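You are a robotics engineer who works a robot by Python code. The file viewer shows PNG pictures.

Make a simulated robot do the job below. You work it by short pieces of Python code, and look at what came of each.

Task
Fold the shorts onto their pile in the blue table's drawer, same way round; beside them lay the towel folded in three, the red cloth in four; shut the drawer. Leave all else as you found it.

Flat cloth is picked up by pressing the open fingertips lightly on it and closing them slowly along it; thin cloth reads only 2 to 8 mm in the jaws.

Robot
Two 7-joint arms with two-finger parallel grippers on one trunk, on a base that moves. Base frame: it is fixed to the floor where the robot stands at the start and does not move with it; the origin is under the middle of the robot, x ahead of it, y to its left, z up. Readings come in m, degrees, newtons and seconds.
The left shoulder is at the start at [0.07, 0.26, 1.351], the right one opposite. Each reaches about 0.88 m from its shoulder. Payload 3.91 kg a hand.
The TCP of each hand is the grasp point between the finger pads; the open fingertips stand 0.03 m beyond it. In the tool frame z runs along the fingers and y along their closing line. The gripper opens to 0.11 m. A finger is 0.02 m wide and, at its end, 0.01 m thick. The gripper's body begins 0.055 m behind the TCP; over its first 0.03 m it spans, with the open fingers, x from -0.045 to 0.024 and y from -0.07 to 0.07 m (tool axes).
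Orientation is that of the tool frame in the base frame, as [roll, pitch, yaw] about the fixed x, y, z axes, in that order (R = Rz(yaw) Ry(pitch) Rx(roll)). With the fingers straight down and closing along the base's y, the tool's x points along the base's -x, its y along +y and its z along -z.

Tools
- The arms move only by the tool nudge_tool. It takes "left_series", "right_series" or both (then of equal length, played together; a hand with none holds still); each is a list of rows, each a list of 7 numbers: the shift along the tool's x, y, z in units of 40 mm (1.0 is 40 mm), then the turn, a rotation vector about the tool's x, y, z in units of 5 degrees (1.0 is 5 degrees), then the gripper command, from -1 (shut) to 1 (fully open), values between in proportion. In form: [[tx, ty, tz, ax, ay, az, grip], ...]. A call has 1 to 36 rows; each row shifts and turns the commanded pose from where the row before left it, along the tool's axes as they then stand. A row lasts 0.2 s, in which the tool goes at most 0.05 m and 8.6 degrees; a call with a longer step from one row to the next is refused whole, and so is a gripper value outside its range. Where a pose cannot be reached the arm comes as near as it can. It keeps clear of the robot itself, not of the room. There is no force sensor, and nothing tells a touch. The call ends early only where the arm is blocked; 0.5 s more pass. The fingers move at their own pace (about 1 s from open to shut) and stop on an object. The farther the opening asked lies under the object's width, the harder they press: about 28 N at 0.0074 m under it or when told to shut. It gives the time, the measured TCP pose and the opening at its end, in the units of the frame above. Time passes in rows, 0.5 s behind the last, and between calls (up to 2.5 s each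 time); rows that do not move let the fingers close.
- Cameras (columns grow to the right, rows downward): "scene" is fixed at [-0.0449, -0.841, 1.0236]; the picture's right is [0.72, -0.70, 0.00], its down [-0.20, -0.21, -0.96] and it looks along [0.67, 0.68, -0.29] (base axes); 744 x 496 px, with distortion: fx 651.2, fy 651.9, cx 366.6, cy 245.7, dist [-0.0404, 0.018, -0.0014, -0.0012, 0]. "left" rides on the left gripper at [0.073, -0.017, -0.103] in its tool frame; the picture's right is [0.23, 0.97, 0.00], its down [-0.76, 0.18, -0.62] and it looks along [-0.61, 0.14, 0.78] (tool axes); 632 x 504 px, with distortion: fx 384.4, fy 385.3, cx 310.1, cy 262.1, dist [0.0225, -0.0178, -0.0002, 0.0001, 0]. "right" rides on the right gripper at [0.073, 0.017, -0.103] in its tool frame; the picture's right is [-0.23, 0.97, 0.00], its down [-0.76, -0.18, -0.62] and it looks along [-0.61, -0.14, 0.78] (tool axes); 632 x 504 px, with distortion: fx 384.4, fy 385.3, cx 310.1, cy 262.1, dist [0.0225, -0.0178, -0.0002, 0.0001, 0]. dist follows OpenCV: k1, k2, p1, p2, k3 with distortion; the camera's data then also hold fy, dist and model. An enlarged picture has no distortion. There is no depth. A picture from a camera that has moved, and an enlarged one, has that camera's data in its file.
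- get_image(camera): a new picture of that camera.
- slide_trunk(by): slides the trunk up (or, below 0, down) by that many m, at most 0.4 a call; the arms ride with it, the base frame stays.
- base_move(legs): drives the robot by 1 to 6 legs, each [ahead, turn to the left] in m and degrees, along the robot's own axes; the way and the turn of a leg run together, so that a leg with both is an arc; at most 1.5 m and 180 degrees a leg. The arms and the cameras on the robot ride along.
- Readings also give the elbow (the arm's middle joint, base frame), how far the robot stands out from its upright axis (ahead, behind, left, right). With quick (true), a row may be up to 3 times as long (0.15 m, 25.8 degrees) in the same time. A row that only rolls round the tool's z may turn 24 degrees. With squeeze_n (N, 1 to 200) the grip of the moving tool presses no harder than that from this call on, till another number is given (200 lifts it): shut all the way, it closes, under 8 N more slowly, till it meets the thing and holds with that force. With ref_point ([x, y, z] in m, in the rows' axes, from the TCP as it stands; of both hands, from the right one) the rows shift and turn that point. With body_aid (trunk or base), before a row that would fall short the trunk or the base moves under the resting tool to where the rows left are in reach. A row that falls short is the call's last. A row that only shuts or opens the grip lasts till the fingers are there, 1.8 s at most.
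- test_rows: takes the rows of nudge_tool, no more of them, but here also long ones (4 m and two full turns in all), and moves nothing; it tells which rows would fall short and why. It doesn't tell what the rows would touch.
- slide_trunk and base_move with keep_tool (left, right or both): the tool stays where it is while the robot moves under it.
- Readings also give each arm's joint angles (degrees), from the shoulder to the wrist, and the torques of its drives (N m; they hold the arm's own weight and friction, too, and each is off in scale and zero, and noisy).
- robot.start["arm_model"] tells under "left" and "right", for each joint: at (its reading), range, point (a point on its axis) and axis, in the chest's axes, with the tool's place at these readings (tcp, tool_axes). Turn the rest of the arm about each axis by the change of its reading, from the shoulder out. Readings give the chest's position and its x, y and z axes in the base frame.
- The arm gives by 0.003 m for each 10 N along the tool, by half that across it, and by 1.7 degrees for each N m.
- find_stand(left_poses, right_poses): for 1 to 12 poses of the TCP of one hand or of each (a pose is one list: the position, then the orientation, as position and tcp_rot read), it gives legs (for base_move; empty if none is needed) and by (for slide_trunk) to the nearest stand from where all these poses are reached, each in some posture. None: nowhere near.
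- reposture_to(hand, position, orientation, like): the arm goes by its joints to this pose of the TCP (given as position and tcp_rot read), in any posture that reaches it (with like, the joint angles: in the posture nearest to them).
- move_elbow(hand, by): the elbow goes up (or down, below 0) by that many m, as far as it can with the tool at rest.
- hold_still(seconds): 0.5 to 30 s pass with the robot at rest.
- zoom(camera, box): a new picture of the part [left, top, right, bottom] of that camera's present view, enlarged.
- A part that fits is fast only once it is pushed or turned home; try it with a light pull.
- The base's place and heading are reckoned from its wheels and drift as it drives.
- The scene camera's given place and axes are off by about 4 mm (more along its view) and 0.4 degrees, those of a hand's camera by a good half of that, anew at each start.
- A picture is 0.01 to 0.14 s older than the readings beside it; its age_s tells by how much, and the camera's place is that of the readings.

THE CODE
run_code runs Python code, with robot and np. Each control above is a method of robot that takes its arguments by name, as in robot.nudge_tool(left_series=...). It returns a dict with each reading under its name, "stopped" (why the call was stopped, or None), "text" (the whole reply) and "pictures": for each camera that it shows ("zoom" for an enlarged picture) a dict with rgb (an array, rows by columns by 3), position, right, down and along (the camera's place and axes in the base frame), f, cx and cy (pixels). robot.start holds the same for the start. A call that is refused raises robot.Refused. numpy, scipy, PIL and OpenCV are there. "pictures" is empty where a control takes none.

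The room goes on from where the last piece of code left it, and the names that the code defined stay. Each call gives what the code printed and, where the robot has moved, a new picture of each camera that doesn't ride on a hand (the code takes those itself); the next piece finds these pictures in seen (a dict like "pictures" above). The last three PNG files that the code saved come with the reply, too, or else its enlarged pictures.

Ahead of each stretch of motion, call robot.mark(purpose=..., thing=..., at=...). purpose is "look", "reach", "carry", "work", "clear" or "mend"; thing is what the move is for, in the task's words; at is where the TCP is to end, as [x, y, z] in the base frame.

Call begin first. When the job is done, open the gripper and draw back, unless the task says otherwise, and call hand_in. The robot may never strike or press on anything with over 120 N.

Request:
begin()

```text
The code runs in /workdir/runs/start0.
t: 0.0
left_position: [0.3143, -0.0385, 0.8945]
left_tcp_rot: [-180.0, 0.0, 180.0]
left_gripper_width: 0.11
left_joint angles: [7.0, -6.3, -52.6, 105.6, 4.3, -114.9, 48.9]
left_joint torques: [7.41, -8.32, 0.0, 7.12, -0.03, -0.05, 0.0]
left_elbow: [0.135, 0.194, 0.982]
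right_position: [0.3366, -0.3685, 0.8612]
right_tcp_rot: [180.0, 0.0, 180.0]
right_gripper_width: 0.11
right_joint angles: [30.1, 55.8, -56.9, 113.6, -82.8, -35.2, 135.9]
right_joint torques: [10.86, 9.98, 4.97, 3.17, 0.05, 0.08, 0.0]
right_elbow: [0.202, -0.558, 1.157]
trunk travel left (down, up): [-0.861, 0.079]
robot x, y, heading: [0.003, -0.0008, -0.0]
stands out: [0.43, 0.28, 0.32, 0.64]
chest position: [0.0001, -0.0003, 1.3507]
chest axes: [[1.0, 0.0, -0.0001], [0.0, 1.0, 0.0002], [0.0001, -0.0002, 1.0]]
at 0 s; pictures: scene
```

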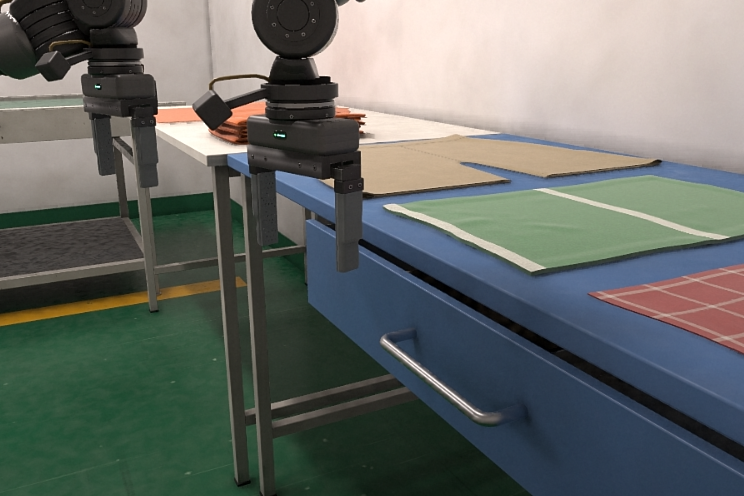

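```python
import json
from PIL import Image
print(robot.start.keys())
print(robot.start['arm_model'])
P={}
for c in ['scene','left','right']:
    r=robot.get_image(camera=c)
    p=r['pictures'][c]; P[c]=p
    print(c,{k:v for k,v in p.items() if k!='rgb'})
    Image.fromarray(p['rgb']).save(f'{c}.png')
print(r.keys())
print(r['text'])
```

```text
dict_keys(['stopped', 'text', 't', 'left_position', 'left_tcp_rot', 'left_gripper_width', 'left_joint angles', 'left_joint torques', 'left_elbow', 'right_position', 'right_tcp_rot', 'right_gripper_width', 'right_joint angles', 'right_joint torques', 'right_elbow', 'trunk travel left (down, up)', 'robot x, y, heading', 'stands out', 'chest position', 'chest axes', 'pictures', 'arm_model'])
{'left': {'at': [7.05, -6.3, -52.56, 105.61, 4.29, -114.92, 48.93], 'range': [[-66.0, 170.0], [-23.0, 147.0], [-147.0, 147.0], [2.0, 144.0], [-84.0, 84.0], [-115.0, 115.0], [-172.0, 172.0]], 'point': [[0.0699, 0.1881, 0.0], [0.0699, 0.2604, 0.0], [0.0837, 0.248, -0.112], [0.1344, 0.1944, -0.3682], [0.2679, 0.015, -0.2987], [0.3141, -0.038, -0.266], [0.3141, -0.038, -0.321]], 'axis': [[0.0, -1.0, 0.0002], [0.9924, 0.0, 0.1228], [-0.122, 0.11, 0.9864], [-0.7961, -0.6043, -0.0311], [-0.277, 0.3182, 0.9067], [-0.7537, -0.6572, 0.0004], [0.0, 0.0007, 1.0]], 'slides': [False, False, False, False, False, False, False], 'tcp': [0.3141, -0.0381, -0.456], 'tool_axes': [[-1.0, -0.0004, 0.0], [-0.0004, 1.0, -0.0007], [0.0, -0.0007, -1.0]]}, 'right': {'at': [30.12, 55.8, -56.9, 113.57, -82.77, -35.18, 135.86], 'range': [[-66.0, 170.0], [-23.0, 147.0], [-147.0, 147.0], [2.0, 144.0], [-84.0, 84.0], [-115.0, 115.0], [-172.0, 172.0]], 'point': [[0.0699, -0.1875, 0.0001], [0.0699, -0.2599, 0.0001], [0.1019, -0.3538, -0.055], [0.202, -0.5582, -0.1939], [0.3685,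 -0.399, -0.2358], [0.3364, -0.368, -0.2992], [0.3364, -0.368, -0.3542]], 'axis': [[0.0, -1.0, 0.0002], [-0.865, -0.0001, -0.5018], [0.2821, -0.8271, -0.486], [0.4979, -0.3068, 0.8111], [0.5865, -0.5698, -0.5756], [0.6964, 0.7176, -0.0008], [0.0, -0.001, -1.0]], 'slides': [False, False, False, False, False, False, False], 'tcp': [0.3364, -0.3682, -0.4892], 'tool_axes': [[-1.0, 0.0001, 0.0], [0.0001, 1.0, -0.001], [0.0, -0.001, -1.0]]}}
scene {'position': array([-0.0449, -0.841 ,  1.0236]), 'right': array([ 0.7152, -0.6989,  0.    ]), 'down': array([-0.2033, -0.208 , -0.9568]), 'along': array([ 0.6687,  0.6843, -0.2908]), 'f': 651.2, 'cx': 366.6, 'cy': 245.7, 'fy': 651.9, 'dist': array([-0.0404,  0.018 , -0.0014, -0.0012,  0.    ]), 'model': 'radial', 'age_s': 0.081}
left {'position': array([ 0.2413, -0.0548,  0.9979]), 'right': array([-0.2277,  0.9738, -0.0024]), 'down': array([0.761 , 0.1795, 0.6233]), 'along': array([ 0.6074,  0.1401, -0.7819]), 'f': 384.4, 'cx': 310.1, 'cy': 262.1, 'fy': 385.3, 'dist': array([ 0.0225, -0.0178, -0.0002,  0.0001,  0.    ]), 'model': 'radial', 'age_s': 0.094}
right {'position': array([ 0.2637, -0.3511,  0.9638]), 'right': array([ 0.2271,  0.9738, -0.0023]), 'down': array([ 0.7612, -0.176 ,  0.6242]), 'along': array([ 0.6074, -0.1435, -0.7813]), 'f': 384.4, 'cx': 310.1, 'cy': 262.1, 'fy': 385.3, 'dist': array([ 0.0225, -0.0178, -0.0002,  0.0001,  0.    ]), 'model': 'radial', 'age_s': 0.083}
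dict_keys(['stopped', 'text', 'taken', 'pictures'])
taken
at 0 s; pictures: scene.png, left.png, right.png
```

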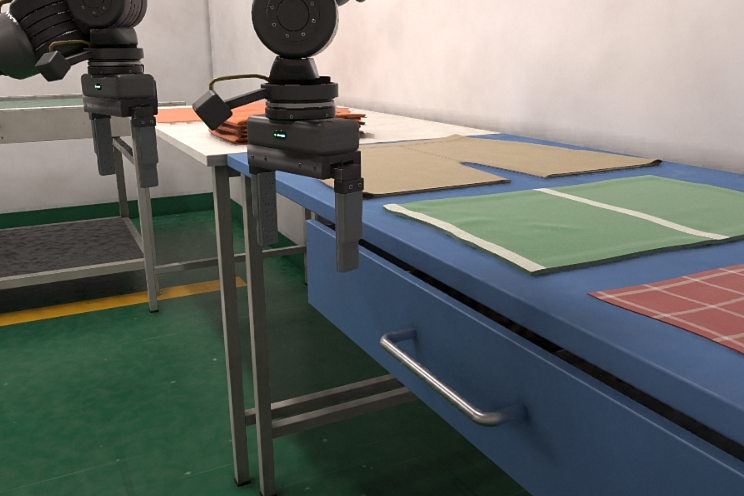

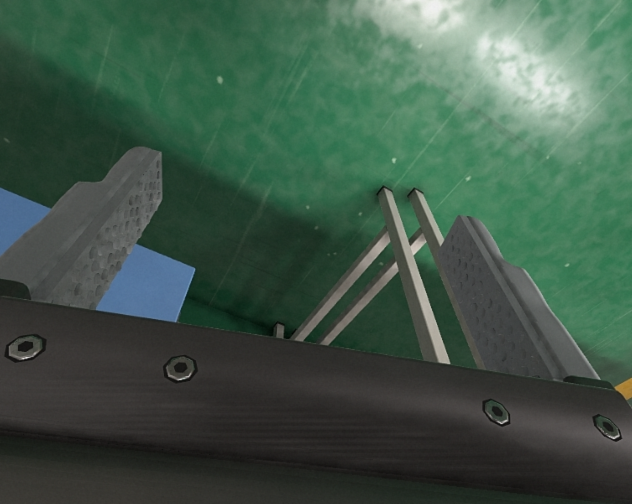

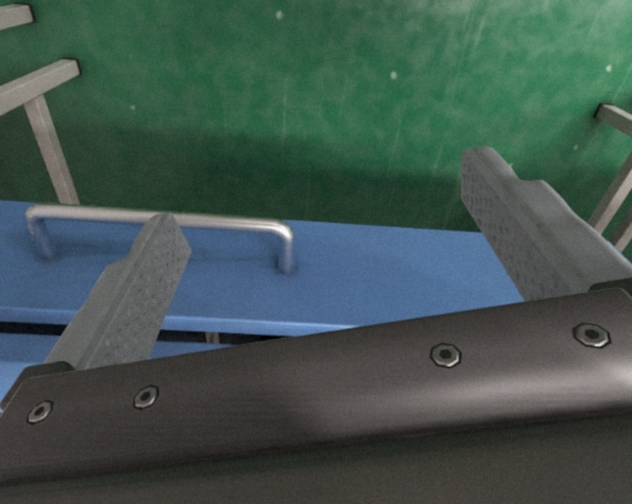

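```python
import cv2
def ray(p,u,v):
    fx=p['f']; fy=p.get('fy',fx)
    K=np.array([[fx,0,p['cx']],[0,fy,p['cy']],[0,0,1.]])
    d=np.array(p.get('dist',np.zeros(5)),float) if p.get('dist') is not None else np.zeros(5)
    x,y=cv2.undistortPoints(np.array([[[u,v]]],float),K,d)[0,0]
    r=x*np.array(p['right'])+y*np.array(p['down'])+np.array(p['along'])
    return np.array(p['position'],float), r/np.linalg.norm(r)
def onz(p,u,v,z):
    o,r=ray(p,u,v); return o+r*(z-o[2])/r[2]
def onx(p,u,v,x):
    o,r=ray(p,u,v); return o+r*(x-o[0])/r[0]
def proj(p,X):
    X=np.atleast_2d(np.array(X,float))-np.array(p['position'])
    C=np.stack([X@np.array(p['right']),X@np.array(p['down']),X@np.array(p['along'])],1)
    fx=p['f']; fy=p.get('fy',fx)
    K=np.array([[fx,0,p['cx']],[0,fy,p['cy']],[0,0,1.]])
    d=np.array(p.get('dist',np.zeros(5)),float) if p.get('dist') is not None else np.zeros(5)
    return cv2.projectPoints(C,np.zeros(3),np.zeros(3),K,d)[0][:,0]
def tri(obs):
    A=np.zeros((3,3));b=np.zeros(3)
    for p,u,v in obs:
        o,r=ray(p,u,v); M=np.eye(3)-np.outer(r,r); A+=M; b+=M@o
    X=np.linalg.solve(A,b)
    return X,[float(np.linalg.norm(np.cross(X-ray(*ob)[0],ray(*ob)[1]))) for ob in obs]
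np.set_printoptions(precision=4,suppress=True)
def zoom(cam,box,name):
    r=robot.zoom(camera=cam,box=box); p=r['pictures']['zoom']; Image.fromarray(p['rgb']).save(name+'.png'); return p
Z1=zoom('scene',[290,100,690,260],'z1')
Z2=zoom('scene',[370,150,744,400],'z2')
Z3=zoom('scene',[130,70,390,240],'z3')
print({k:v for k,v in Z1.items() if k!='rgb'},Z1['rgb'].shape,Z2['rgb'].shape)
```

```text
{'position': array([-0.0449, -0.841 ,  1.0236]), 'right': array([ 0.7152, -0.6989,  0.    ]), 'down': array([-0.2033, -0.208 , -0.9568]), 'along': array([ 0.6687,  0.6843, -0.2908]), 'f': 1199.1, 'cx': 141.2, 'cy': 371.7, 'age_s': 0.081} (500, 744, 3) (500, 744, 3)
at 0 s; pictures: z1.png, z2.png, z3.png
```

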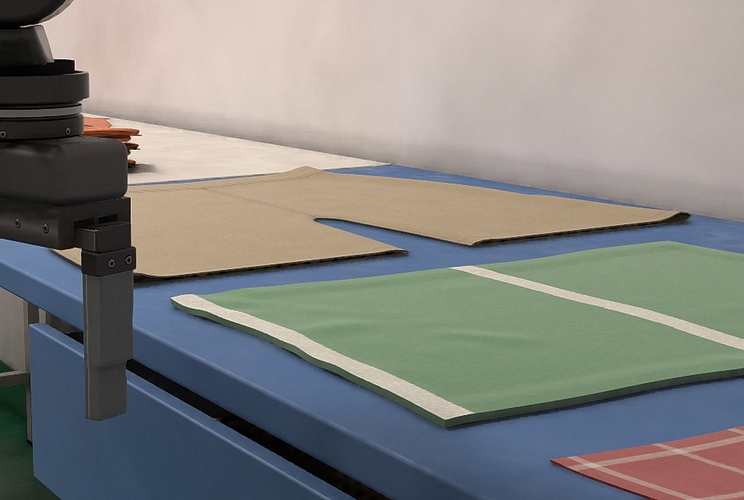

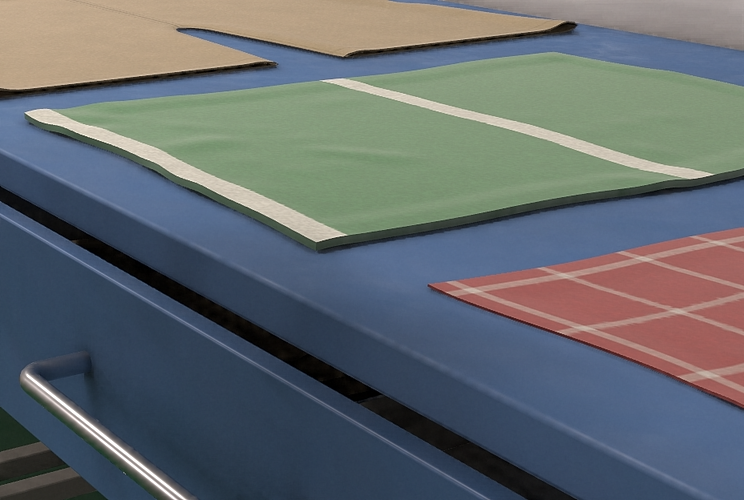

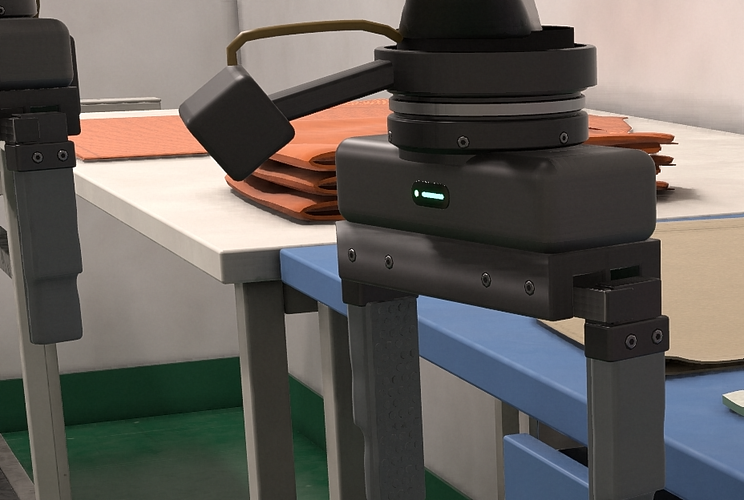

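```python
S=P['scene'];R=P['right'];L=P['left']
Z4=zoom('scene',[360,300,560,440],'z4')
Z5=zoom('right',[0,170,330,360],'z5')
print(tri([(S,384,341),(R,287,230)]))
print(tri([(S,484,420),(R,33,212)]))
print(tri([(S,412,335),(R,287,268)]))
print(tri([(S,520,412),(R,45,253)]))
print('drawer corner low',tri([(S,308,303),(L,195,268)]))
print('leg',tri([(S,268,494),(L,386,189)]), tri([(S,242,484),(L,416,191)]))
print(onz(S,242,484,0),onz(L,416,191,0),onz(L,386,189,0))
```

```text
(array([ 0.4117, -0.4031,  0.7272]), [0.002441096799680315, 0.0024410967996803595])
(array([ 0.3563, -0.5719,  0.7299]), [0.0017414192698739816, 0.0017414192698739935])
(array([ 0.4461, -0.4124,  0.7267]), [0.003012989424521707, 0.003012989424521919])
(array([ 0.3889, -0.586 ,  0.7302]), [0.0023562918470387945, 0.002356291847038709])
drawer corner low (array([ 0.5403, -0.119 ,  0.6549]), [0.004902176658522146, 0.004902176658521879])
leg (array([ 0.713 ,  0.2798, -0.0139]), [0.0014742372236380783, 0.0014742372236382665]) (array([ 0.7037,  0.3747, -0.03  ]), [0.0012741338158175624, 0.0012741338158173663])
[0.681  0.3401 0.    ] [ 0.6914  0.3619 -0.    ] [0.705  0.2755 0.    ]
at 0 s; pictures: z4.png, z5.png
```

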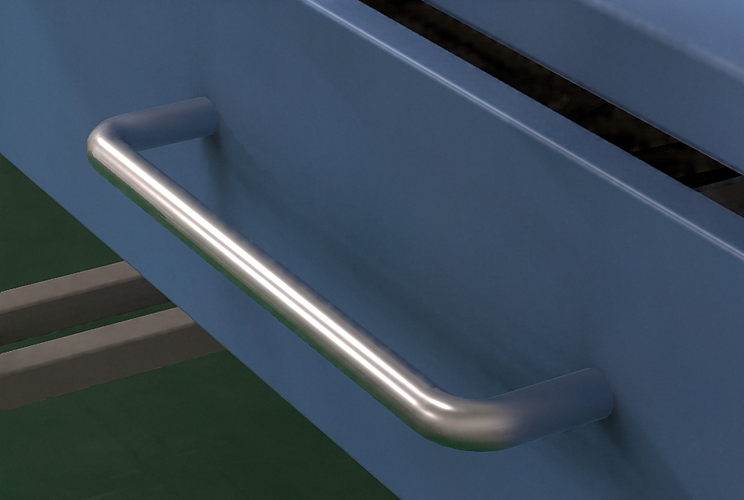

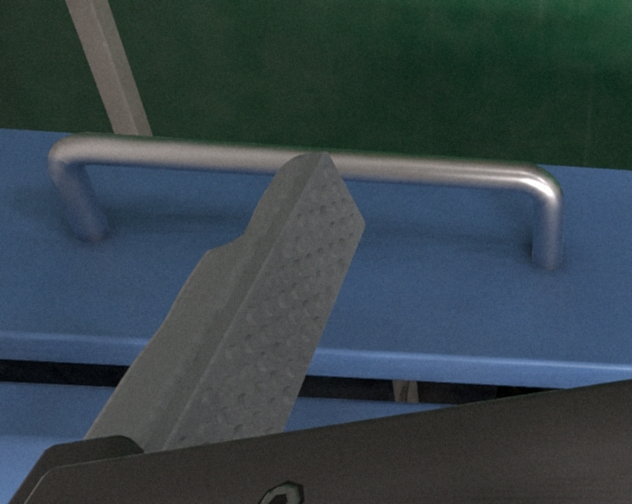

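```python
def up(p,box,k,name,grid=True):
    im=Image.fromarray(p['rgb']).crop(box); im=im.resize((im.width*k,im.height*k),Image.BICUBIC)
    a=np.array(im)
    if grid:
        st=20 if k>=4 else 50
        for x in range((box[0]//st+1)*st,box[2],st):
            cv2.line(a,(int((x-box[0]+.5)*k),0),(int((x-box[0]+.5)*k),8),(255,255,0),1); cv2.putText(a,str(x),(int((x-box[0])*k)-10,20),0,.35,(255,255,0),1)
        for y in range((box[1]//st+1)*st,box[3],st):
            cv2.line(a,(0,int((y-box[1]+.5)*k)),(8,int((y-box[1]+.5)*k)),(255,255,0),1); cv2.putText(a,str(y),(10,int((y-box[1])*k)+4),0,.35,(255,255,0),1)
    Image.fromarray(a).save(name+'.png')
def plane(p,a,b):
    o,r1=ray(p,*a);_,r2=ray(p,*b); n=np.cross(r1,r2); n/=np.linalg.norm(n); return n,n@o
def line2(pl1,pl2):
    d=np.cross(pl1[0],pl2[0]); d/=np.linalg.norm(d)
    if d[1]<0:d=-d
    X=np.linalg.solve(np.array([pl1[0],pl2[0],[0,1,0]]),[pl1[1],pl2[1],-0.5])
    return X,d,np.degrees(np.arctan2(d[0],d[1]))
# drawer front top outer edge
print(line2(plane(S,(307,221),(744,473)),plane(Z5,(0,338),(632,366))))
# table lower edge
print(line2(plane(S,(360,238),(744,447)),plane(Z5,(0,382),(480,400))))
# drawer front bottom
print(line2(plane(S,(308,303),(530,495)),plane(Z5,(0,128),(632,168))))
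up(S,(200,130,744,496),2,'a')
```

```text
(array([ 0.4369, -0.5   ,  0.7732]), array([ 0.2988,  0.9542, -0.011 ]), np.float64(17.38918511269089))
(array([ 0.4492, -0.5   ,  0.7832]), array([0.2543, 0.9669, 0.0221]), np.float64(14.735502391395036))
(array([ 0.4326, -0.5   ,  0.639 ]), array([ 0.3097,  0.9506, -0.0203]), np.float64(18.042600321613047))
at 0 s; pictures: a.png
```

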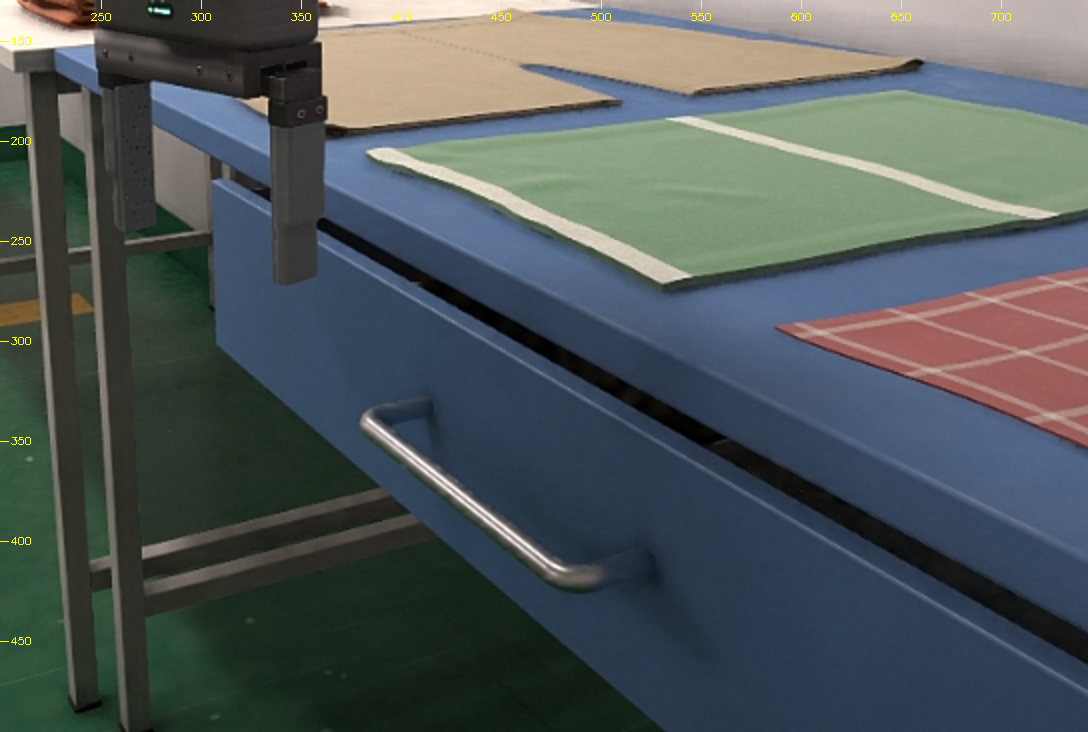

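```python
th=np.radians(-18.0)
U=np.array([np.cos(th),np.sin(th),0]);V=np.array([-np.sin(th),np.cos(th),0]);Zh=np.array([0,0,1.])
O=np.array([0.4175,-0.499,0])
def T(X): X=np.array(X)-O; return np.array([X@U,X@V,X@Zh]).T
def W(u,v,z): return O+u*U+v*V+z*Zh
def onu(p,a,b,u):
    o,r=ray(p,a,b); t=((O+u*U-o)@U)/(r@U); return o+t*r
for n,q in dict(dtopL=(307,221),dtopR=(744,473),dbotL=(308,303),dbotR=(530,495),tlowL=(228,166),tlow=(360,238),tlowR=(744,447),ttopL=(228,154),ttopR=(744,405)).items():
    print(n,T(onu(S,*q,0)))
for q in [(0,338),(632,366),(0,382),(480,400),(0,128),(632,168)]: print(q,T(onu(Z5,*q,0)))
print('legs',T(onz(S,268,494,0)),T(onz(L,386,189,0)),T(onz(L,416,191,0)),T(onz(L,279,323,0)),T(onz(R,75,65,0)),T(onz(R,603,108,0)),T(onz(R,28,10,0)))
print(T(onu(L,195,268,0)))
for z in [0.82,0.83,0.84]:
  print(z)
  for n,q in dict(tabFL=(228,154),tabBL=(505,134),tabB=(744,175),towFL=(384,206),towFR=(533,271),towBL=(650,175),towMidL=(540,189),towMidR=(720,237),red=(589,293),redF=(744,353),redL=(744,263),shBR=(661,161),shL=(546,176),sh2=(510,181),crotch=(460,162),shW=(456,135),shFR=(366,196)).items():
    print('  ',n,T(onz(S,*q,z)))
print('robot',T([0,0,0]))
```

```text
dtopL [-0.      0.405   0.7788]
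dtopR [-0.     -0.2831  0.7914]
dbotL [-0.      0.4105  0.6468]
dbotR [-0.     -0.1106  0.657 ]
tlowL [-0.      0.8501  0.7908]
tlow [0.     0.2249 0.7997]
tlowR [-0.     -0.2801  0.8069]
ttopL [-0.      0.8442  0.8164]
ttopR [ 0.     -0.2754  0.8316]
(0, 338) [ 0.     -0.0872  0.7923]
(632, 366) [-0.      0.1225  0.7879]
(0, 382) [-0.     -0.0763  0.8104]
(480, 400) [-0.      0.072   0.8067]
(0, 128) [-0.     -0.1641  0.6653]
(632, 168) [-0.      0.1275  0.6598]
legs [0.0369 0.8151 0.    ] [0.0341 0.8255 0.    ] [-0.0055  0.9034 -0.    ] [ 0.6909  0.8293 -0.    ] [ 0.0526 -0.4238  0.    ] [ 0.0407  0.8205 -0.    ] [-0.0476 -0.4923  0.    ]
[0.     0.3991 0.6615]
0.82
   tabFL [-0.0057  0.8216  0.82  ]
   tabBL [0.6927 0.832  0.82  ]
   tabB [0.7219 0.2157 0.82  ]
   towFL [0.0655 0.2861 0.82  ]
   towFR [ 0.0688 -0.0131  0.82  ]
   towBL [0.5745 0.2865 0.82  ]
   towMidL [0.3289 0.2795 0.82  ]
   towMidR [ 0.3381 -0.0167  0.82  ]
   red [ 0.0739 -0.0811  0.82  ]
   redF [ 0.0858 -0.2187  0.82  ]
   redL [ 0.2746 -0.0895  0.82  ]
   shBR [0.711  0.3786 0.82  ]
   shL [0.4082 0.3568 0.82  ]
   sh2 [0.3269 0.349  0.82  ]
   crotch [0.3573 0.5354 0.82  ]
   shW [0.5714 0.868  0.82  ]
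   shFR [0.0711 0.3521 0.82  ]
0.83
   tabFL [-0.0219  0.7583  0.83  ]
   tabBL [0.6422 0.7681 0.83  ]
   tabB [0.67   0.1821 0.83  ]
   towFL [0.0458 0.2491 0.83  ]
   towFR [ 0.049  -0.0354  0.83  ]
   towBL [0.5299 0.2494 0.83  ]
   towMidL [0.2963 0.2428 0.83  ]
   towMidR [ 0.305  -0.0389  0.83  ]
   red [ 0.0539 -0.1001  0.83  ]
   redF [ 0.0652 -0.231   0.83  ]
   redL [ 0.2447 -0.1081  0.83  ]
   shBR [0.6597 0.337  0.83  ]
   shL [0.3718 0.3162 0.83  ]
   sh2 [0.2944 0.3089 0.83  ]
   crotch [0.3233 0.4861 0.83  ]
   shW [0.527  0.8024 0.83  ]
   shFR [0.0512 0.3118 0.83  ]
0.84
   tabFL [-0.038   0.6949  0.84  ]
   tabBL [0.5918 0.7042 0.84  ]
   tabB [0.6182 0.1485 0.84  ]
   towFL [0.0262 0.212  0.84  ]
   towFR [ 0.0292 -0.0578  0.84  ]
   towBL [0.4853 0.2124 0.84  ]
   towMidL [0.2637 0.206  0.84  ]
   towMidR [ 0.272  -0.0611  0.84  ]
   red [ 0.0339 -0.1191  0.84  ]
   redF [ 0.0445 -0.2432  0.84  ]
   redL [ 0.2148 -0.1267  0.84  ]
   shBR [0.6084 0.2954 0.84  ]
   shL [0.3353 0.2757 0.84  ]
   sh2 [0.262  0.2688 0.84  ]
   crotch [0.2894 0.4368 0.84  ]
   shW [0.4825 0.7368 0.84  ]
   shFR [0.0313 0.2715 0.84  ]
robot [-0.5513  0.3456  0.    ]
at 0 s; pictures: none, as the robot has not moved
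```

```python
from scipy.spatial.transform import Rotation as Rot, Slerp
from scipy.optimize import least_squares
ST=dict(robot.start)
def Rm(rpy): return Rot.from_euler('xyz',rpy,degrees=True).as_matrix()
def rpy(Rx): return Rot.from_matrix(Rx).as_euler('xyz',degrees=True)
def pose(h,st=None):
    st=st or ST
    return np.array(st[h+'_position'],float),Rm(st[h+'_tcp_rot'])
def g_of(w): return float(np.clip(w/0.055-1,-1,1))
def rows_from(p0,R0,seq):
    rows=[];p=p0;Rc=R0
    for (p1,R1,w) in seq:
        d=Rc.T@(p1-p)/0.04; a=Rot.from_matrix(Rc.T@R1).as_rotvec(degrees=True)/5
        rows.append([float(x) for x in d]+[float(x) for x in a]+[g_of(w)]); p=p1;Rc=R1
    return rows
def lin(p0,R0,p1,R1,n,w0,w1=None):
    w1=w0 if w1 is None else w1
    sl=Slerp([0,1],Rot.from_matrix([R0,R1]))
    return [(p0+(p1-p0)*t,sl(t).as_matrix(),w0+(w1-w0)*t) for t in np.arange(1,n+1)/n]
AM=robot.start['arm_model']
def fk(h,q):
    m=AM[h]; Rr=np.eye(3); t=np.zeros(3); pts=[]
    for i in range(7):
        a=np.array(m['axis'][i]); a=a/np.linalg.norm(a); pt=np.array(m['point'][i])
        pts.append(Rr@pt+t)
        Ri=Rot.from_rotvec(a*np.radians(q[i]-m['at'][i])).as_matrix()
        t=t+Rr@(pt-Ri@pt); Rr=Rr@Ri
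    return Rr@np.array(m['tcp'])+t, Rr@np.array(m['tool_axes']).T, np.array(pts)
print(fk('left',[0,0,0,0,0,0,0]))
print(fk('right',[0,0,0,0,0,0,0]))
p0,R0=pose('right')
for tgt in [[0.3,-0.1,0.75],[0.3,0,0.7]]:
    p1=np.array(tgt)
    seq=lin(p0,R0,p1,R0,4,0.11)+lin(p1,R0,p1+[-0.5,0,0],R0,25,0.11)
    r=robot.test_rows(right_series=rows_from(p0,R0,seq)); print(r['text']); print(r.keys())
```

```text
(array([ 0.0697,  0.2603, -0.878 ]), array([[-1.    , -0.0002, -0.0001],
       [-0.0002,  1.    , -0.0004],
       [ 0.0001, -0.0004, -1.    ]]), array([[ 0.0699,  0.1881,  0.    ],
       [ 0.0699,  0.2604, -0.    ],
       [ 0.0699,  0.2605, -0.1135],
       [ 0.1009,  0.2604, -0.3783],
       [ 0.0698,  0.2604, -0.6104],
       [ 0.0698,  0.2603, -0.688 ],
       [ 0.0698,  0.2603, -0.743 ]]))
(array([ 0.07  , -0.2601, -0.8778]), array([[-1.    ,  0.0002,  0.0001],
       [ 0.0002,  1.    , -0.0003],
       [-0.0001, -0.0003, -1.    ]]), array([[ 0.0699, -0.1875,  0.0001],
       [ 0.0699, -0.2599,  0.0001],
       [ 0.0699, -0.26  , -0.1134],
       [ 0.101 , -0.2599, -0.3782],
       [ 0.0699, -0.26  , -0.6103],
       [ 0.0699, -0.26  , -0.6878],
       [ 0.07  , -0.26  , -0.7428]]))
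right hand would fall short: row 4, 5, 6, 7, 8, 9, 10, 11, 12, 13, 14, 15, 16, 17, 18, 19, 20, 21, 22, 23, 24, 25, 26, 27, 28, 29 (row 4: the arm would meet the other arm; short by 0.056 m and 0.0 degrees; no clear posture reaches the last pose from here; it does with the base 0.1 m ahead and 0.0 to the left; it does with the tool turned by [21.0, -21.0, 0.0] degrees about the base axes; with body_aid the robot looks for a place from which the rows are in reach)
dict_keys(['stopped', 'text', 'right hand would fall short', 'pictures'])
right hand would fall short: row 3, 4, 5, 6, 7, 8, 9, 10, 11, 12, 13, 14, 15, 16, 17, 18, 19, 20, 21, 22, 23, 24, 25, 26, 27, 28, 29 (row 3: the arm would meet the other arm; short by 0.064 m and 0.0 degrees; no clear posture reaches the last pose from here; it does with the base 0.1 m ahead and 0.0 to the left and the trunk moved by -0.15; with body_aid the robot looks for a place from which the rows are in reach)
dict_keys(['stopped', 'text', 'right hand would fall short', 'pictures'])
at 0 s; pictures: scene
```

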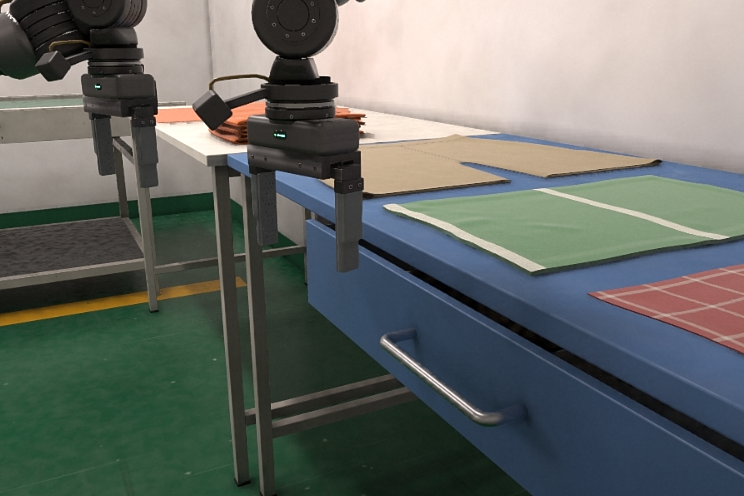

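```python
import re
def firstbad(txt):
    m=re.search(r'\(row (\d+): ([^;]*);',txt)
    return (int(m.group(1)),m.group(2)) if m else (None,txt[:80])
p0,R0=pose('right')
for x in [0.2,0.14,0.08,0.0,-0.1]:
    R1=Rot.from_euler('z',90,degrees=True).as_matrix()@R0   # camera on the -y side
    R1=Rot.from_euler('x',35,degrees=True).as_matrix()@R1
    p1=np.array([x,-0.32,0.68])
    seq=lin(p0,R0,p1,R1,8,0.0)+lin(p1,R1,p1+[0,0.36,0],R1,24,0.0)
    r=robot.test_rows(right_series=rows_from(p0,R0,seq)); k,why=firstbad(r['text'])
    print(x,k,why,None if k is None else seq[k-1][0])
```

```text
0.2 None every row is in reach None
0.14 None every row is in reach None
0.08 None every row is in reach None
0.0 21 the arm would meet the robot's body [ 0.    -0.125  0.68 ]
-0.1 21 the arm would meet the robot's body [-0.1   -0.125  0.68 ]
at 0 s; pictures: scene
```

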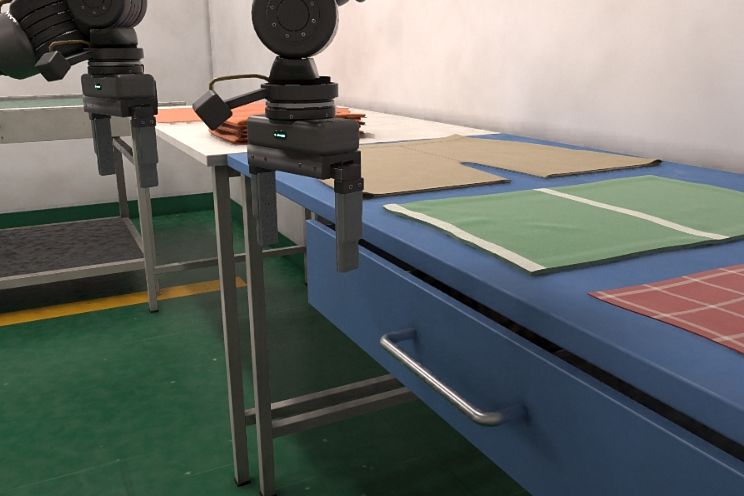

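```python
def Rx(a):return Rot.from_euler('x',a,degrees=True).as_matrix()
def Ry(a):return Rot.from_euler('y',a,degrees=True).as_matrix()
def Rz(a):return Rot.from_euler('z',a,degrees=True).as_matrix()
p0,R0=pose('right')
for x in [0.06,0.04,0.02]:
    R1=Rx(35)@Rz(90)@R0
    p1=np.array([x,-0.32,0.68])
    seq=lin(p0,R0,p1,R1,8,0.0)+lin(p1,R1,p1+[0,0.36,0],R1,24,0.0)
    r=robot.test_rows(right_series=rows_from(p0,R0,seq)); k,why=firstbad(r['text'])
    print(x,k,why,None if k is None else seq[k-1][0])
# go up under the chest
for x in [0.2,0.16,0.12,0.08]:
    R1=Rx(70)@Rz(90)@R0
    p1=np.array([x,-0.32,0.75]);p2=np.array([x,-0.0,0.75])
    seq=lin(p0,R0,p1,R1,5,0.0)+lin(p1,R1,p2,R1,5,0.0)+lin(p2,R1,p2+[0,0,0.5],R1,25,0.0)
    r=robot.test_rows(right_series=rows_from(p0,R0,seq)); k,why=firstbad(r['text'])
    print('up',x,k,why,None if k is None else seq[k-1][0])
# down to the base
for x in [0.1]:
    R1=R0
    p1=np.array([x,-0.2,0.7])
    seq=lin(p0,R0,p1,R1,5,0.0)+lin(p1,R1,p1+[0,0,-0.25],R1,25,0.0)
    r=robot.test_rows(right_series=rows_from(p0,R0,seq)); k,why=firstbad(r['text'])
    print('down',x,k,why,None if k is None else seq[k-1][0])
for z in [0.5,0.4,0.3,0.2]:
    print(z,robot.find_stand(right_poses=[[0.12,-0.1,z,180,0,180]])['text'])
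```

```text
0.06 None every row is in reach None
0.04 None every row is in reach None
0.02 None every row is in reach None
up 0.2 23 the arm would meet the other arm [0.2  0.   1.01]
up 0.16 23 the arm would meet the other arm [0.16 0.   1.01]
up 0.12 24 joint 4 at its end (1 is at the shoulder) [0.12 0.   1.03]
up 0.08 24 joint 4 at its end (1 is at the shoulder) [0.08 0.   1.03]
down 0.1 28 the arm is stretched [ 0.1  -0.2   0.47]
0.5 legs: []
by: -0.2
0.4 legs: []
by: -0.3
0.3 legs: []
by: -0.4
0.2 legs: [[0.0, -45.0], [-0.2121, 0.0], [0.0, 45.0]]
by: -0.5
at 0 s; pictures: scene
```

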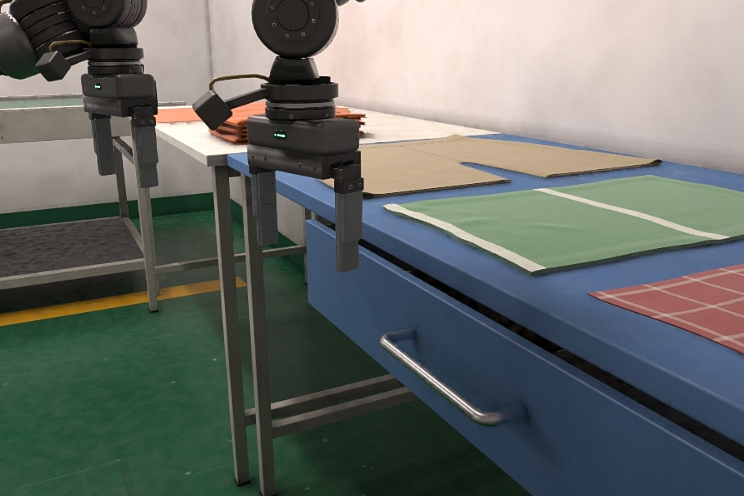

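```python
a=tri([(Z4,103,140),(Z5,549,184)]);b=tri([(Z4,470,427),(Z5,63,152)]);c=tri([(Z4,208,116),(Z5,547,258)]);d=tri([(Z4,598,392),(Z5,90,228)])
for x in (a,b,c,d):print(x,T(x[0]))
th=np.radians(-17.4)
U=np.array([np.cos(th),np.sin(th),0]);V=np.array([-np.sin(th),np.cos(th),0])
O=(c[0]+d[0])/2;O[2]=0;print('O',O)
HB=(a[0]+b[0])/2;print('bar',HB,T(HB))
RT=Rz(np.degrees(th))
RD=np.diag([-1.,1,-1])
def ori(yaw=0,tu=0,tv=0):
    """fingers down, camera toward the robot; yaw about z in table frame; then fingers lean toward +u by tu and toward +v by tv"""
    n=np.hypot(tu,tv)
    Rt=np.eye(3) if n==0 else Rot.from_rotvec(np.array([tv,-tu,0.]),degrees=True).as_matrix()
    return RT@Rt@Rz(yaw)@RD
CMD={h:pose(h)+(0.11,) for h in('left','right')}
from scipy.interpolate import PchipInterpolator
def plan(wps,step=0.04,rot=7.5,smooth=True,nmin=1):
    """wps: dict hand-> list of (p,R,w); equal lengths. Returns dict hand->seq of poses."""
    hs=list(wps); K=len(wps[hs[0]])
    full={h:[CMD[h]]+list(wps[h]) for h in hs}
    dur=[]
    for k in range(K):
        m=0.01
        for h in hs:
            A,B=full[h][k],full[h][k+1]
            m=max(m,np.linalg.norm(B[0]-A[0])/step,np.degrees(Rot.from_matrix(A[1].T@B[1]).magnitude())/rot)
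        dur.append(m)
    ts=np.r_[0,np.cumsum(dur)]; n=max(nmin,int(np.ceil(ts[-1]-1e-6)))
    while True:
        tt=np.arange(1,n+1)/n*ts[-1]; tt[-1]=ts[-1]; out={}; ok=True
        for h in hs:
            Pp=np.array([T(x[0]) for x in full[h]])
            if smooth and K>1: pp=PchipInterpolator(ts,Pp)(tt)
            else: pp=np.stack([np.interp(tt,ts,Pp[:,i]) for i in range(3)],1)
            RR=Slerp(ts,Rot.from_matrix([x[1] for x in full[h]]))(tt).as_matrix()
            ww=np.interp(tt,ts,[x[2] for x in full[h]])
            out[h]=[(W(*pp[i]),RR[i],ww[i]) for i in range(n)]
            rw=np.array(rows_from(CMD[h][0],CMD[h][1],out[h]))
            if np.linalg.norm(rw[:,:3],axis=1).max()*0.04>0.0495 or np.linalg.norm(rw[:,3:6],axis=1).max()*5>8.5: ok=False
        if ok: return out
        n+=1
def test(seqs):
    kw={h+'_series':rows_from(CMD[h][0],CMD[h][1],s) for h,s in seqs.items()}
    n=len(next(iter(seqs.values())))
    if n>36:
        idx=np.unique(np.round(np.linspace(0,n-1,36)).astype(int))
        kw={h+'_series':rows_from(CMD[h][0],CMD[h][1],[s[i] for i in idx]) for h,s in seqs.items()}
    t=robot.test_rows(**kw)['text']; print(n,'rows:',t); return 'every row is in reach' in t and 'fall short' not in t
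def upd(r):
    for k,v in r.items():
        if k not in('pictures','text'): ST[k]=v
def show():
    for h in('left','right'):
        p,Rr=pose(h); print(h,'uvz',T(p),'err mm',np.round((T(p)-T(CMD[h][0]))*1000,1),'rot err',round(float(np.degrees(Rot.from_matrix(Rr.T@CMD[h][1]).magnitude())),2),'w',ST[h+'_gripper_width'],'q',ST[h+'_joint angles'],'elb',T(ST[h+'_elbow']))
    x,y,hd=ST['robot x, y, heading']; print('t',ST['t'],'robot uv',T([x,y,0])[:2],'hd',round(hd-np.degrees(th),2),'chest z',ST['chest position'][2],'stopped',ST['stopped'])
def run(seqs,quiet=False,**kw):
    n=len(next(iter(seqs.values())))
    for i in range(0,n,36):
        a={h+'_series':rows_from(CMD[h][0],CMD[h][1],s[i:i+36]) for h,s in seqs.items()}
        r=robot.nudge_tool(**a,**kw); upd(r)
        for h,s in seqs.items(): CMD[h]=s[i:i+36][-1]
        if r['stopped']:
            print('STOPPED',r['stopped'],r['text']); break
    if not quiet: show()
    return r
def resync(hs=('left','right')):
    for h in hs: CMD[h]=pose(h)+(CMD[h][2],)
def snap(c,name=None):
    p=robot.get_image(camera=c)['pictures'][c]
    if name: Image.fromarray(p['rgb']).save(name+'.png')
    return p
Rh=ori(90,70); zt=Rh[:,2]; print(Rh,T(O+zt))
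G=HB-0.012*zt
s=plan({'right':[(G-0.075*zt,Rh,0.045),(G,Rh,0.045),(G-0.40*U,Rh,0.045)]}); test(s)
```

```text
(array([ 0.4116, -0.4032,  0.7283]), [0.0015438929359869512, 0.001543892935986953]) [-0.0352  0.0893  0.7283]
(array([ 0.3579, -0.5738,  0.7293]), [0.0007422692873935983, 0.0007422692873935956]) [-0.0336 -0.0895  0.7293]
(array([ 0.4467, -0.4137,  0.7284]), [0.0013567422511950773, 0.0013567422511949075]) [0.0014 0.0901 0.7284]
(array([ 0.3912, -0.5866,  0.7297]), [0.00026913602454143394, 0.0002691360245414314]) [ 0.0021 -0.0915  0.7297]
O [ 0.4189 -0.5002  0.    ]
bar [ 0.3847 -0.4885  0.7288] [-0.0361  0.0009  0.7288]
[[-0.299  -0.3264  0.8967]
 [-0.9542  0.1023 -0.281 ]
 [-0.     -0.9397 -0.342 ]] [ 0.9397 -0.     -0.342 ]
51 rows: every row is in reach
at 0 s; pictures: scene
```

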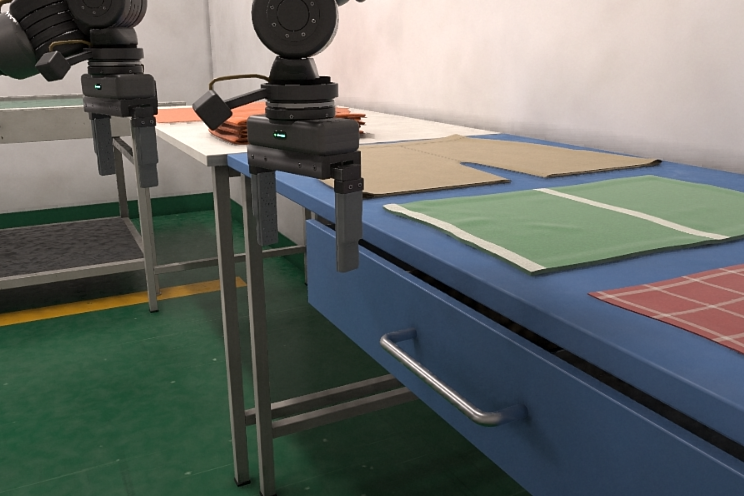

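```python
robot.mark(purpose='reach',thing='drawer handle',at=[float(x) for x in G])
s=plan({'right':[(G-0.06*zt,Rh,0.045)]},rot=8); test(s); run(s)
R1=snap('right','r'); 
print(proj(R1,[a[0],b[0],c[0],d[0]]))
```

```text
13 rows: every row is in reach
left uvz [-0.2379  0.4091  0.8945] err mm [ 0.  -0.1  0. ] rot err 0.0 w 0.11 q [7.0, -6.3, -52.6, 105.5, 4.3, -114.8, 48.9] elb [-0.4795  0.5772  0.983 ]
right uvz [-0.1037  0.0015  0.7537] err mm [0.2 0.6 0.3] rot err 0.14 w 0.0454 q [-6.7, 42.2, -74.5, 71.7, 71.7, -16.4, -25.8] elb [-0.3612 -0.1046  1.052 ]
t 5.2 robot uv [-0.5462  0.3521] hd 17.4 chest z 1.3512 stopped None
[[343.6277 290.0221]
 [249.4284 -96.6354]
 [322.5564 259.6207]
 [228.2093 -86.2818]]
at 5 s; pictures: scene, r.png
```

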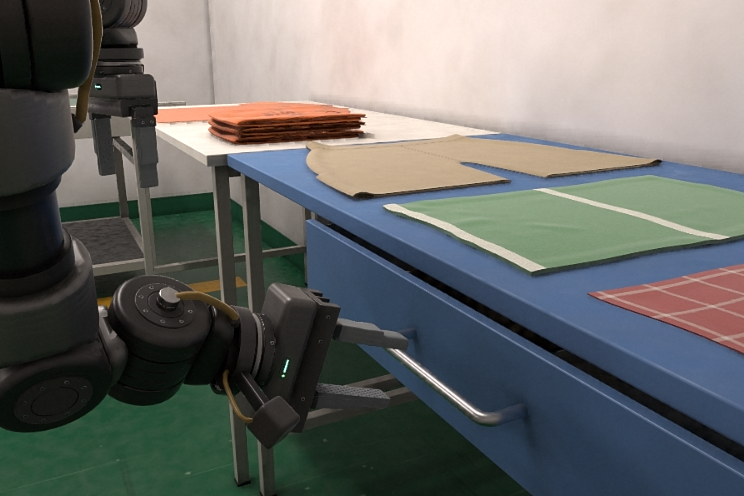

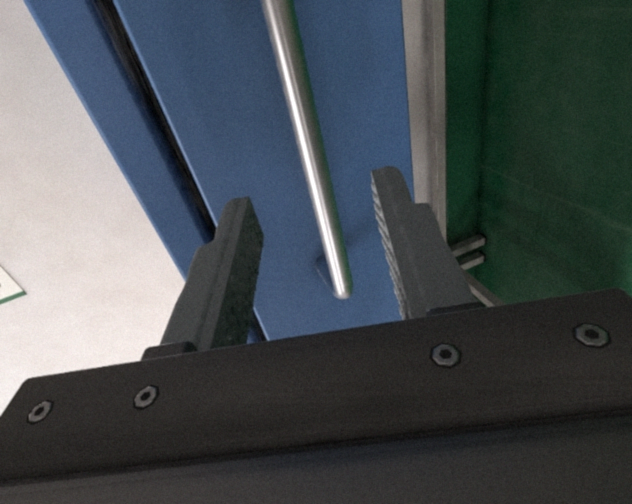

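```python
ZS0=zoom('scene',[290,110,480,220],'zs0'); ZS1=zoom('scene',[440,110,680,220],'zs1')
run(plan({'right':[(G,Rh,0.045)]},step=0.03),quiet=True)
r=run({'right':[(G,Rh,0.0)]}); print(ST['right_joint torques'])
robot.mark(purpose='work',thing='drawer',at=[float(x) for x in G-0.28*U])
r=run(plan({'right':[(G-0.28*U,Rh,0.0)]},step=0.028)); print(ST['right_joint torques'])
R2=snap('right','r')
```

```text
left uvz [-0.2379  0.4091  0.8944] err mm [ 0.  -0.1 -0.1] rot err 0.0 w 0.11 q [7.0, -6.3, -52.6, 105.5, 4.3, -114.8, 48.9] elb [-0.4795  0.5772  0.983 ]
right uvz [-0.0476  0.0011  0.7331] err mm [-0.2  0.2  0.2] rot err 0.22 w 0.0118 q [-1.2, 39.3, -71.6, 61.3, 62.7, -14.3, -19.5] elb [-0.3361 -0.081   1.04  ]
t 7.1 robot uv [-0.5462  0.3521] hd 17.4 chest z 1.3512 stopped None
[3.77, 10.54, 2.08, 0.98, 1.89, 0.24, 0.01]
left uvz [-0.2385  0.4093  0.8947] err mm [-0.5  0.   0.2] rot err 0.0 w 0.11 q [7.1, -6.3, -52.6, 105.5, 4.3, -114.9, 48.9] elb [-0.4785  0.5775  0.983 ]
right uvz [-0.3279  0.0014  0.7331] err mm [-0.4  0.5  0.2] rot err 0.14 w 0.0118 q [-38.4, 22.6, -42.0, 66.5, 69.5, 18.7, -34.7] elb [-0.5615 -0.0574  1.057 ]
t 9.6 robot uv [-0.5463  0.3521] hd 17.4 chest z 1.3508 stopped None
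[-9.19, 5.23, 0.67, 1.8, 2.39, 0.25, -0.04]
at 10 s; pictures: scene, zs0.png, zs1.png, r.png
```

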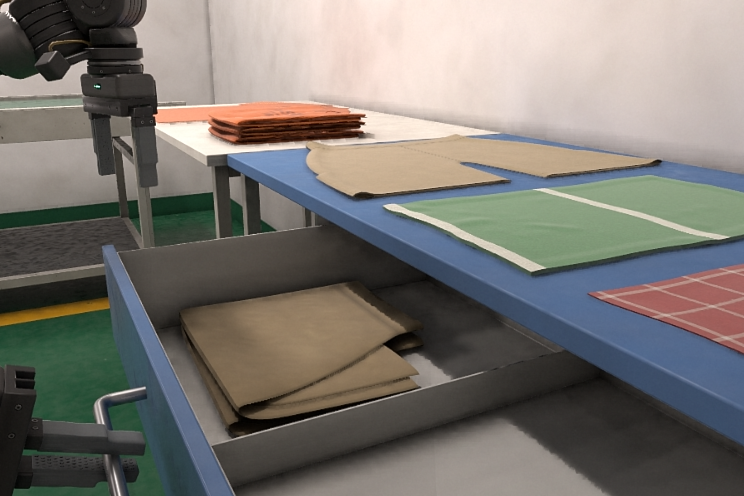

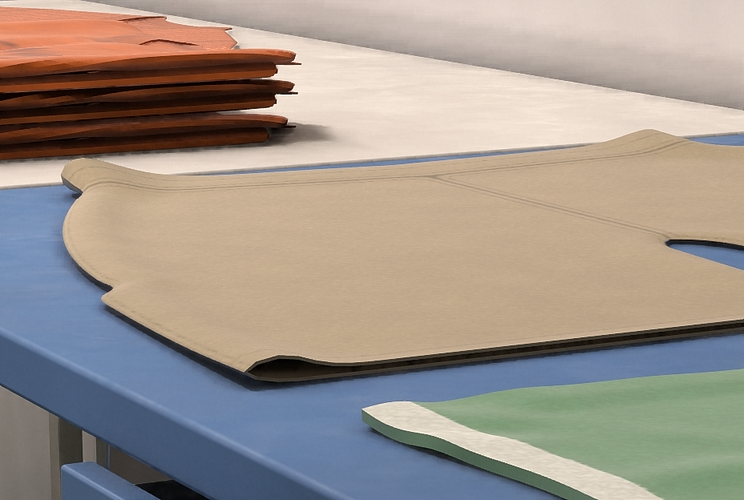

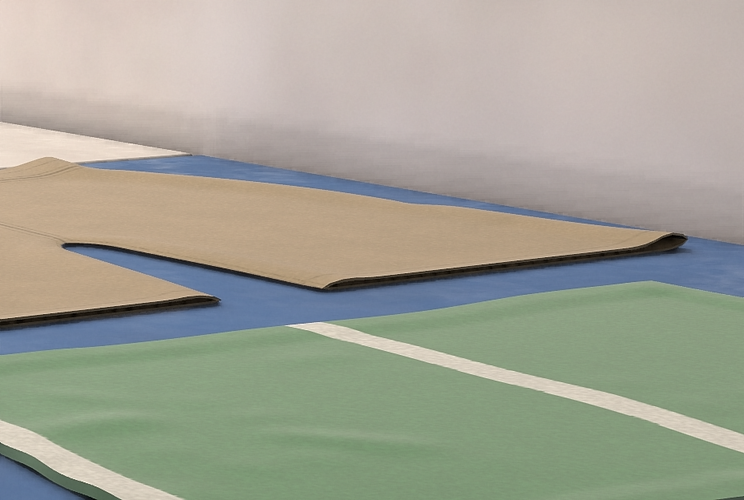

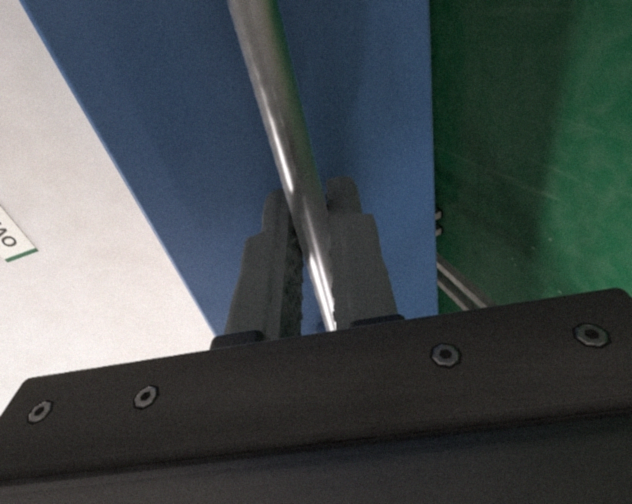

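```python
S2=seen['scene']
ZP=zoom('scene',[165,265,435,447],'zp'); ZP2=zoom('scene',[310,270,440,400],'zp2'); ZP3=zoom('scene',[170,295,330,445],'zp3')
```

```text
at 10 s; pictures: zp.png, zp2.png, zp3.png
```

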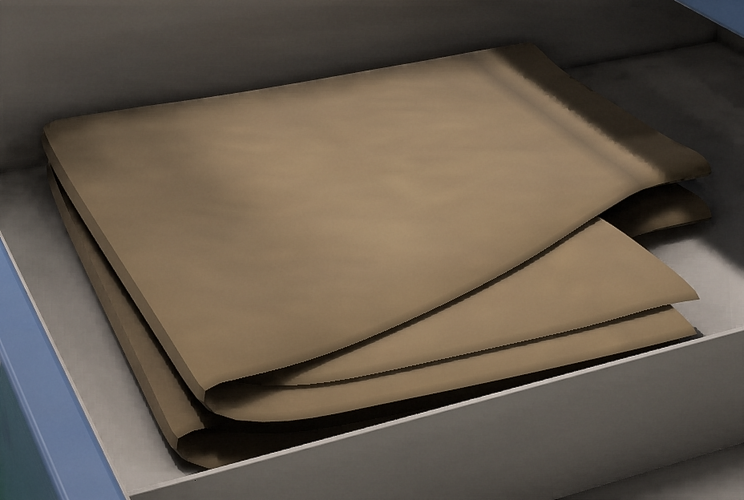

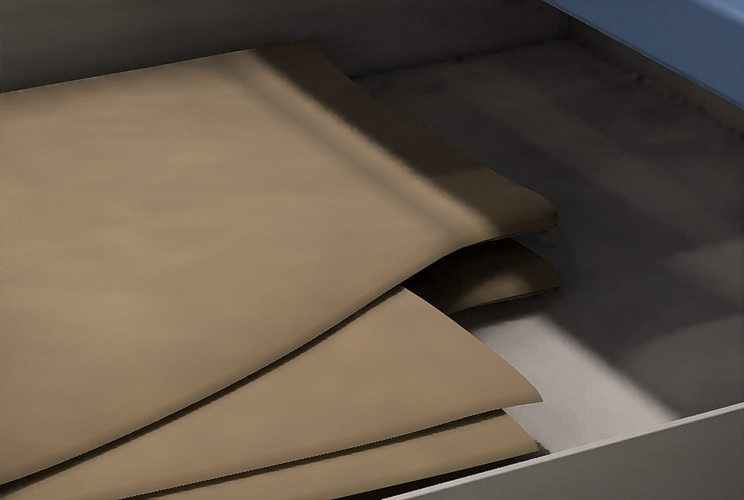

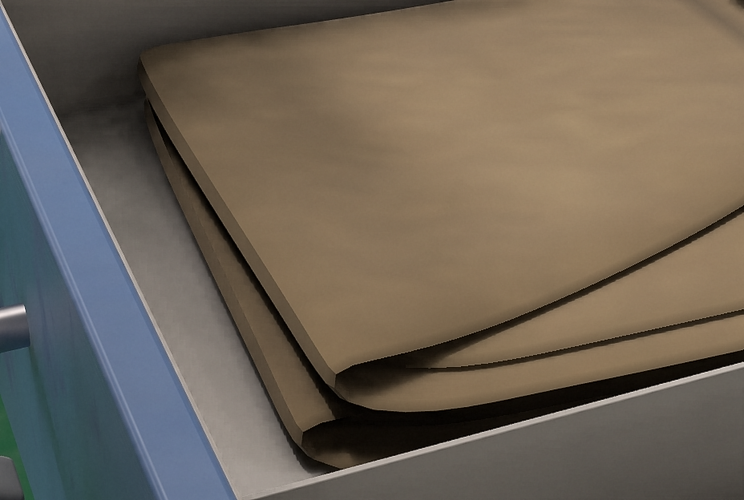

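```python
def onv(p,a,b,v):
    o,r=ray(p,a,b); t=((O+v*V-o)@V)/(r@V); return o+t*r
print('front panel top-left outer',T(onu(S2,103,246,-0.28)),'inner',T(onu(S2,114,245,-0.262)),T(onz(S2,103,246,0.787)))
print('same shut',T(onu(S,307,221,0)))
print('tri corner via motion:',end=' ')
Sx=dict(S2);Sx['position']=np.array(S2['position'])+0.28*U
X,e=tri([(S,307,221),(Sx,103,246)]);print(T(X),e)
for n,q in dict(wallTopFront=(119,252),divTopFront=(212,446),floorCornerFL=(155,330)).items():
    print(n,[T(onu(S2,*q,u)) for u in(-0.264,-0.260)])
for z in [0.66,0.67]:
    print(z,'floor FL',T(onz(S2,155,330,z)),'floor BL',T(onz(S2,430,280,z)),'div bottom',T(onz(S2,240,487,z)),T(onz(S2,600,378,z)),'back',T(onz(S2,560,352,z)))
for z in [0.70,0.71,0.72,0.73]: print(z,'div top',T(onz(S2,212,446,z)),T(onz(S2,565,351,z)))
for z in [0.68,0.69,0.70]:
    print(z,[ (n,T(onz(ZP,*q,z))[:2]) for n,q in dict(FL=(47,124),FR=(207,392),BL=(530,43),waistR=(710,165),hemR=(698,298)).items()])
for n,q in dict(tlowL=(228,166),tlow=(360,238),tlowR=(744,447),ttopL=(228,154),ttopR=(744,405)).items():
    print(n,T(onu(S,*q,0)))
up(S2,(90,200,620,496),2,'a')
```

```text
front panel top-left outer [-0.28    0.4251  0.7737] inner [-0.262   0.4752  0.7591] [-0.2832  0.3779  0.787 ]
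same shut [-0.      0.3993  0.7806]
tri corner via motion: [-0.0021  0.394   0.7823] [0.00019008534294717258, 0.00019008534294711734]
wallTopFront [array([-0.264 ,  0.3912,  0.7727]), array([-0.26  ,  0.4358,  0.7596])]
divTopFront [array([-0.264 , -0.0885,  0.7735]), array([-0.26  , -0.0689,  0.7604])]
floorCornerFL [array([-0.264 ,  0.1269,  0.7699]), array([-0.26  ,  0.1577,  0.7567])]
0.66 floor FL [-0.2308  0.3828  0.66  ] floor BL [0.2064 0.3834 0.66  ] div bottom [-0.2229  0.0103  0.66  ] [0.2036 0.0112 0.66  ] back [0.2099 0.0841 0.66  ]
0.67 floor FL [-0.2338  0.3595  0.67  ] floor BL [0.1914 0.3601 0.67  ] div bottom [-0.2261 -0.0028  0.67  ] [ 0.1887 -0.0019  0.67  ] back [0.1948 0.069  0.67  ]
0.7 div top [-0.2415  0.0218  0.7   ] [0.1561 0.0231 0.7   ]
0.71 div top [-0.2445  0.0068  0.71  ] [0.1407 0.008  0.71  ]
0.72 div top [-0.2476 -0.0082  0.72  ] [ 0.1254 -0.007   0.72  ]
0.73 div top [-0.2507 -0.0232  0.73  ] [ 0.11   -0.0221  0.73  ]
0.68 [('FL', array([-0.1934,  0.3875])), ('FR', array([-0.1943,  0.104 ])), ('BL', array([0.0747, 0.3843])), ('waistR', array([0.0762, 0.194 ])), ('hemR', array([0.0026, 0.0841]))]
0.69 [('FL', array([-0.1977,  0.3627])), ('FR', array([-0.1986,  0.0875])), ('BL', array([0.0626, 0.3596])), ('waistR', array([0.0641, 0.1749])), ('hemR', array([-0.0074,  0.0681]))]
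0.7 [('FL', array([-0.202,  0.338])), ('FR', array([-0.2029,  0.0709])), ('BL', array([0.0505, 0.3349])), ('waistR', array([0.052 , 0.1557])), ('hemR', array([-0.0174,  0.0522]))]
tlowL [-0.      0.8237  0.7956]
tlow [-0.      0.2244  0.8001]
tlowR [-0.     -0.2769  0.8039]
ttopL [0.     0.818  0.8207]
ttopR [-0.     -0.2721  0.829 ]
at 10 s; pictures: a.png
```

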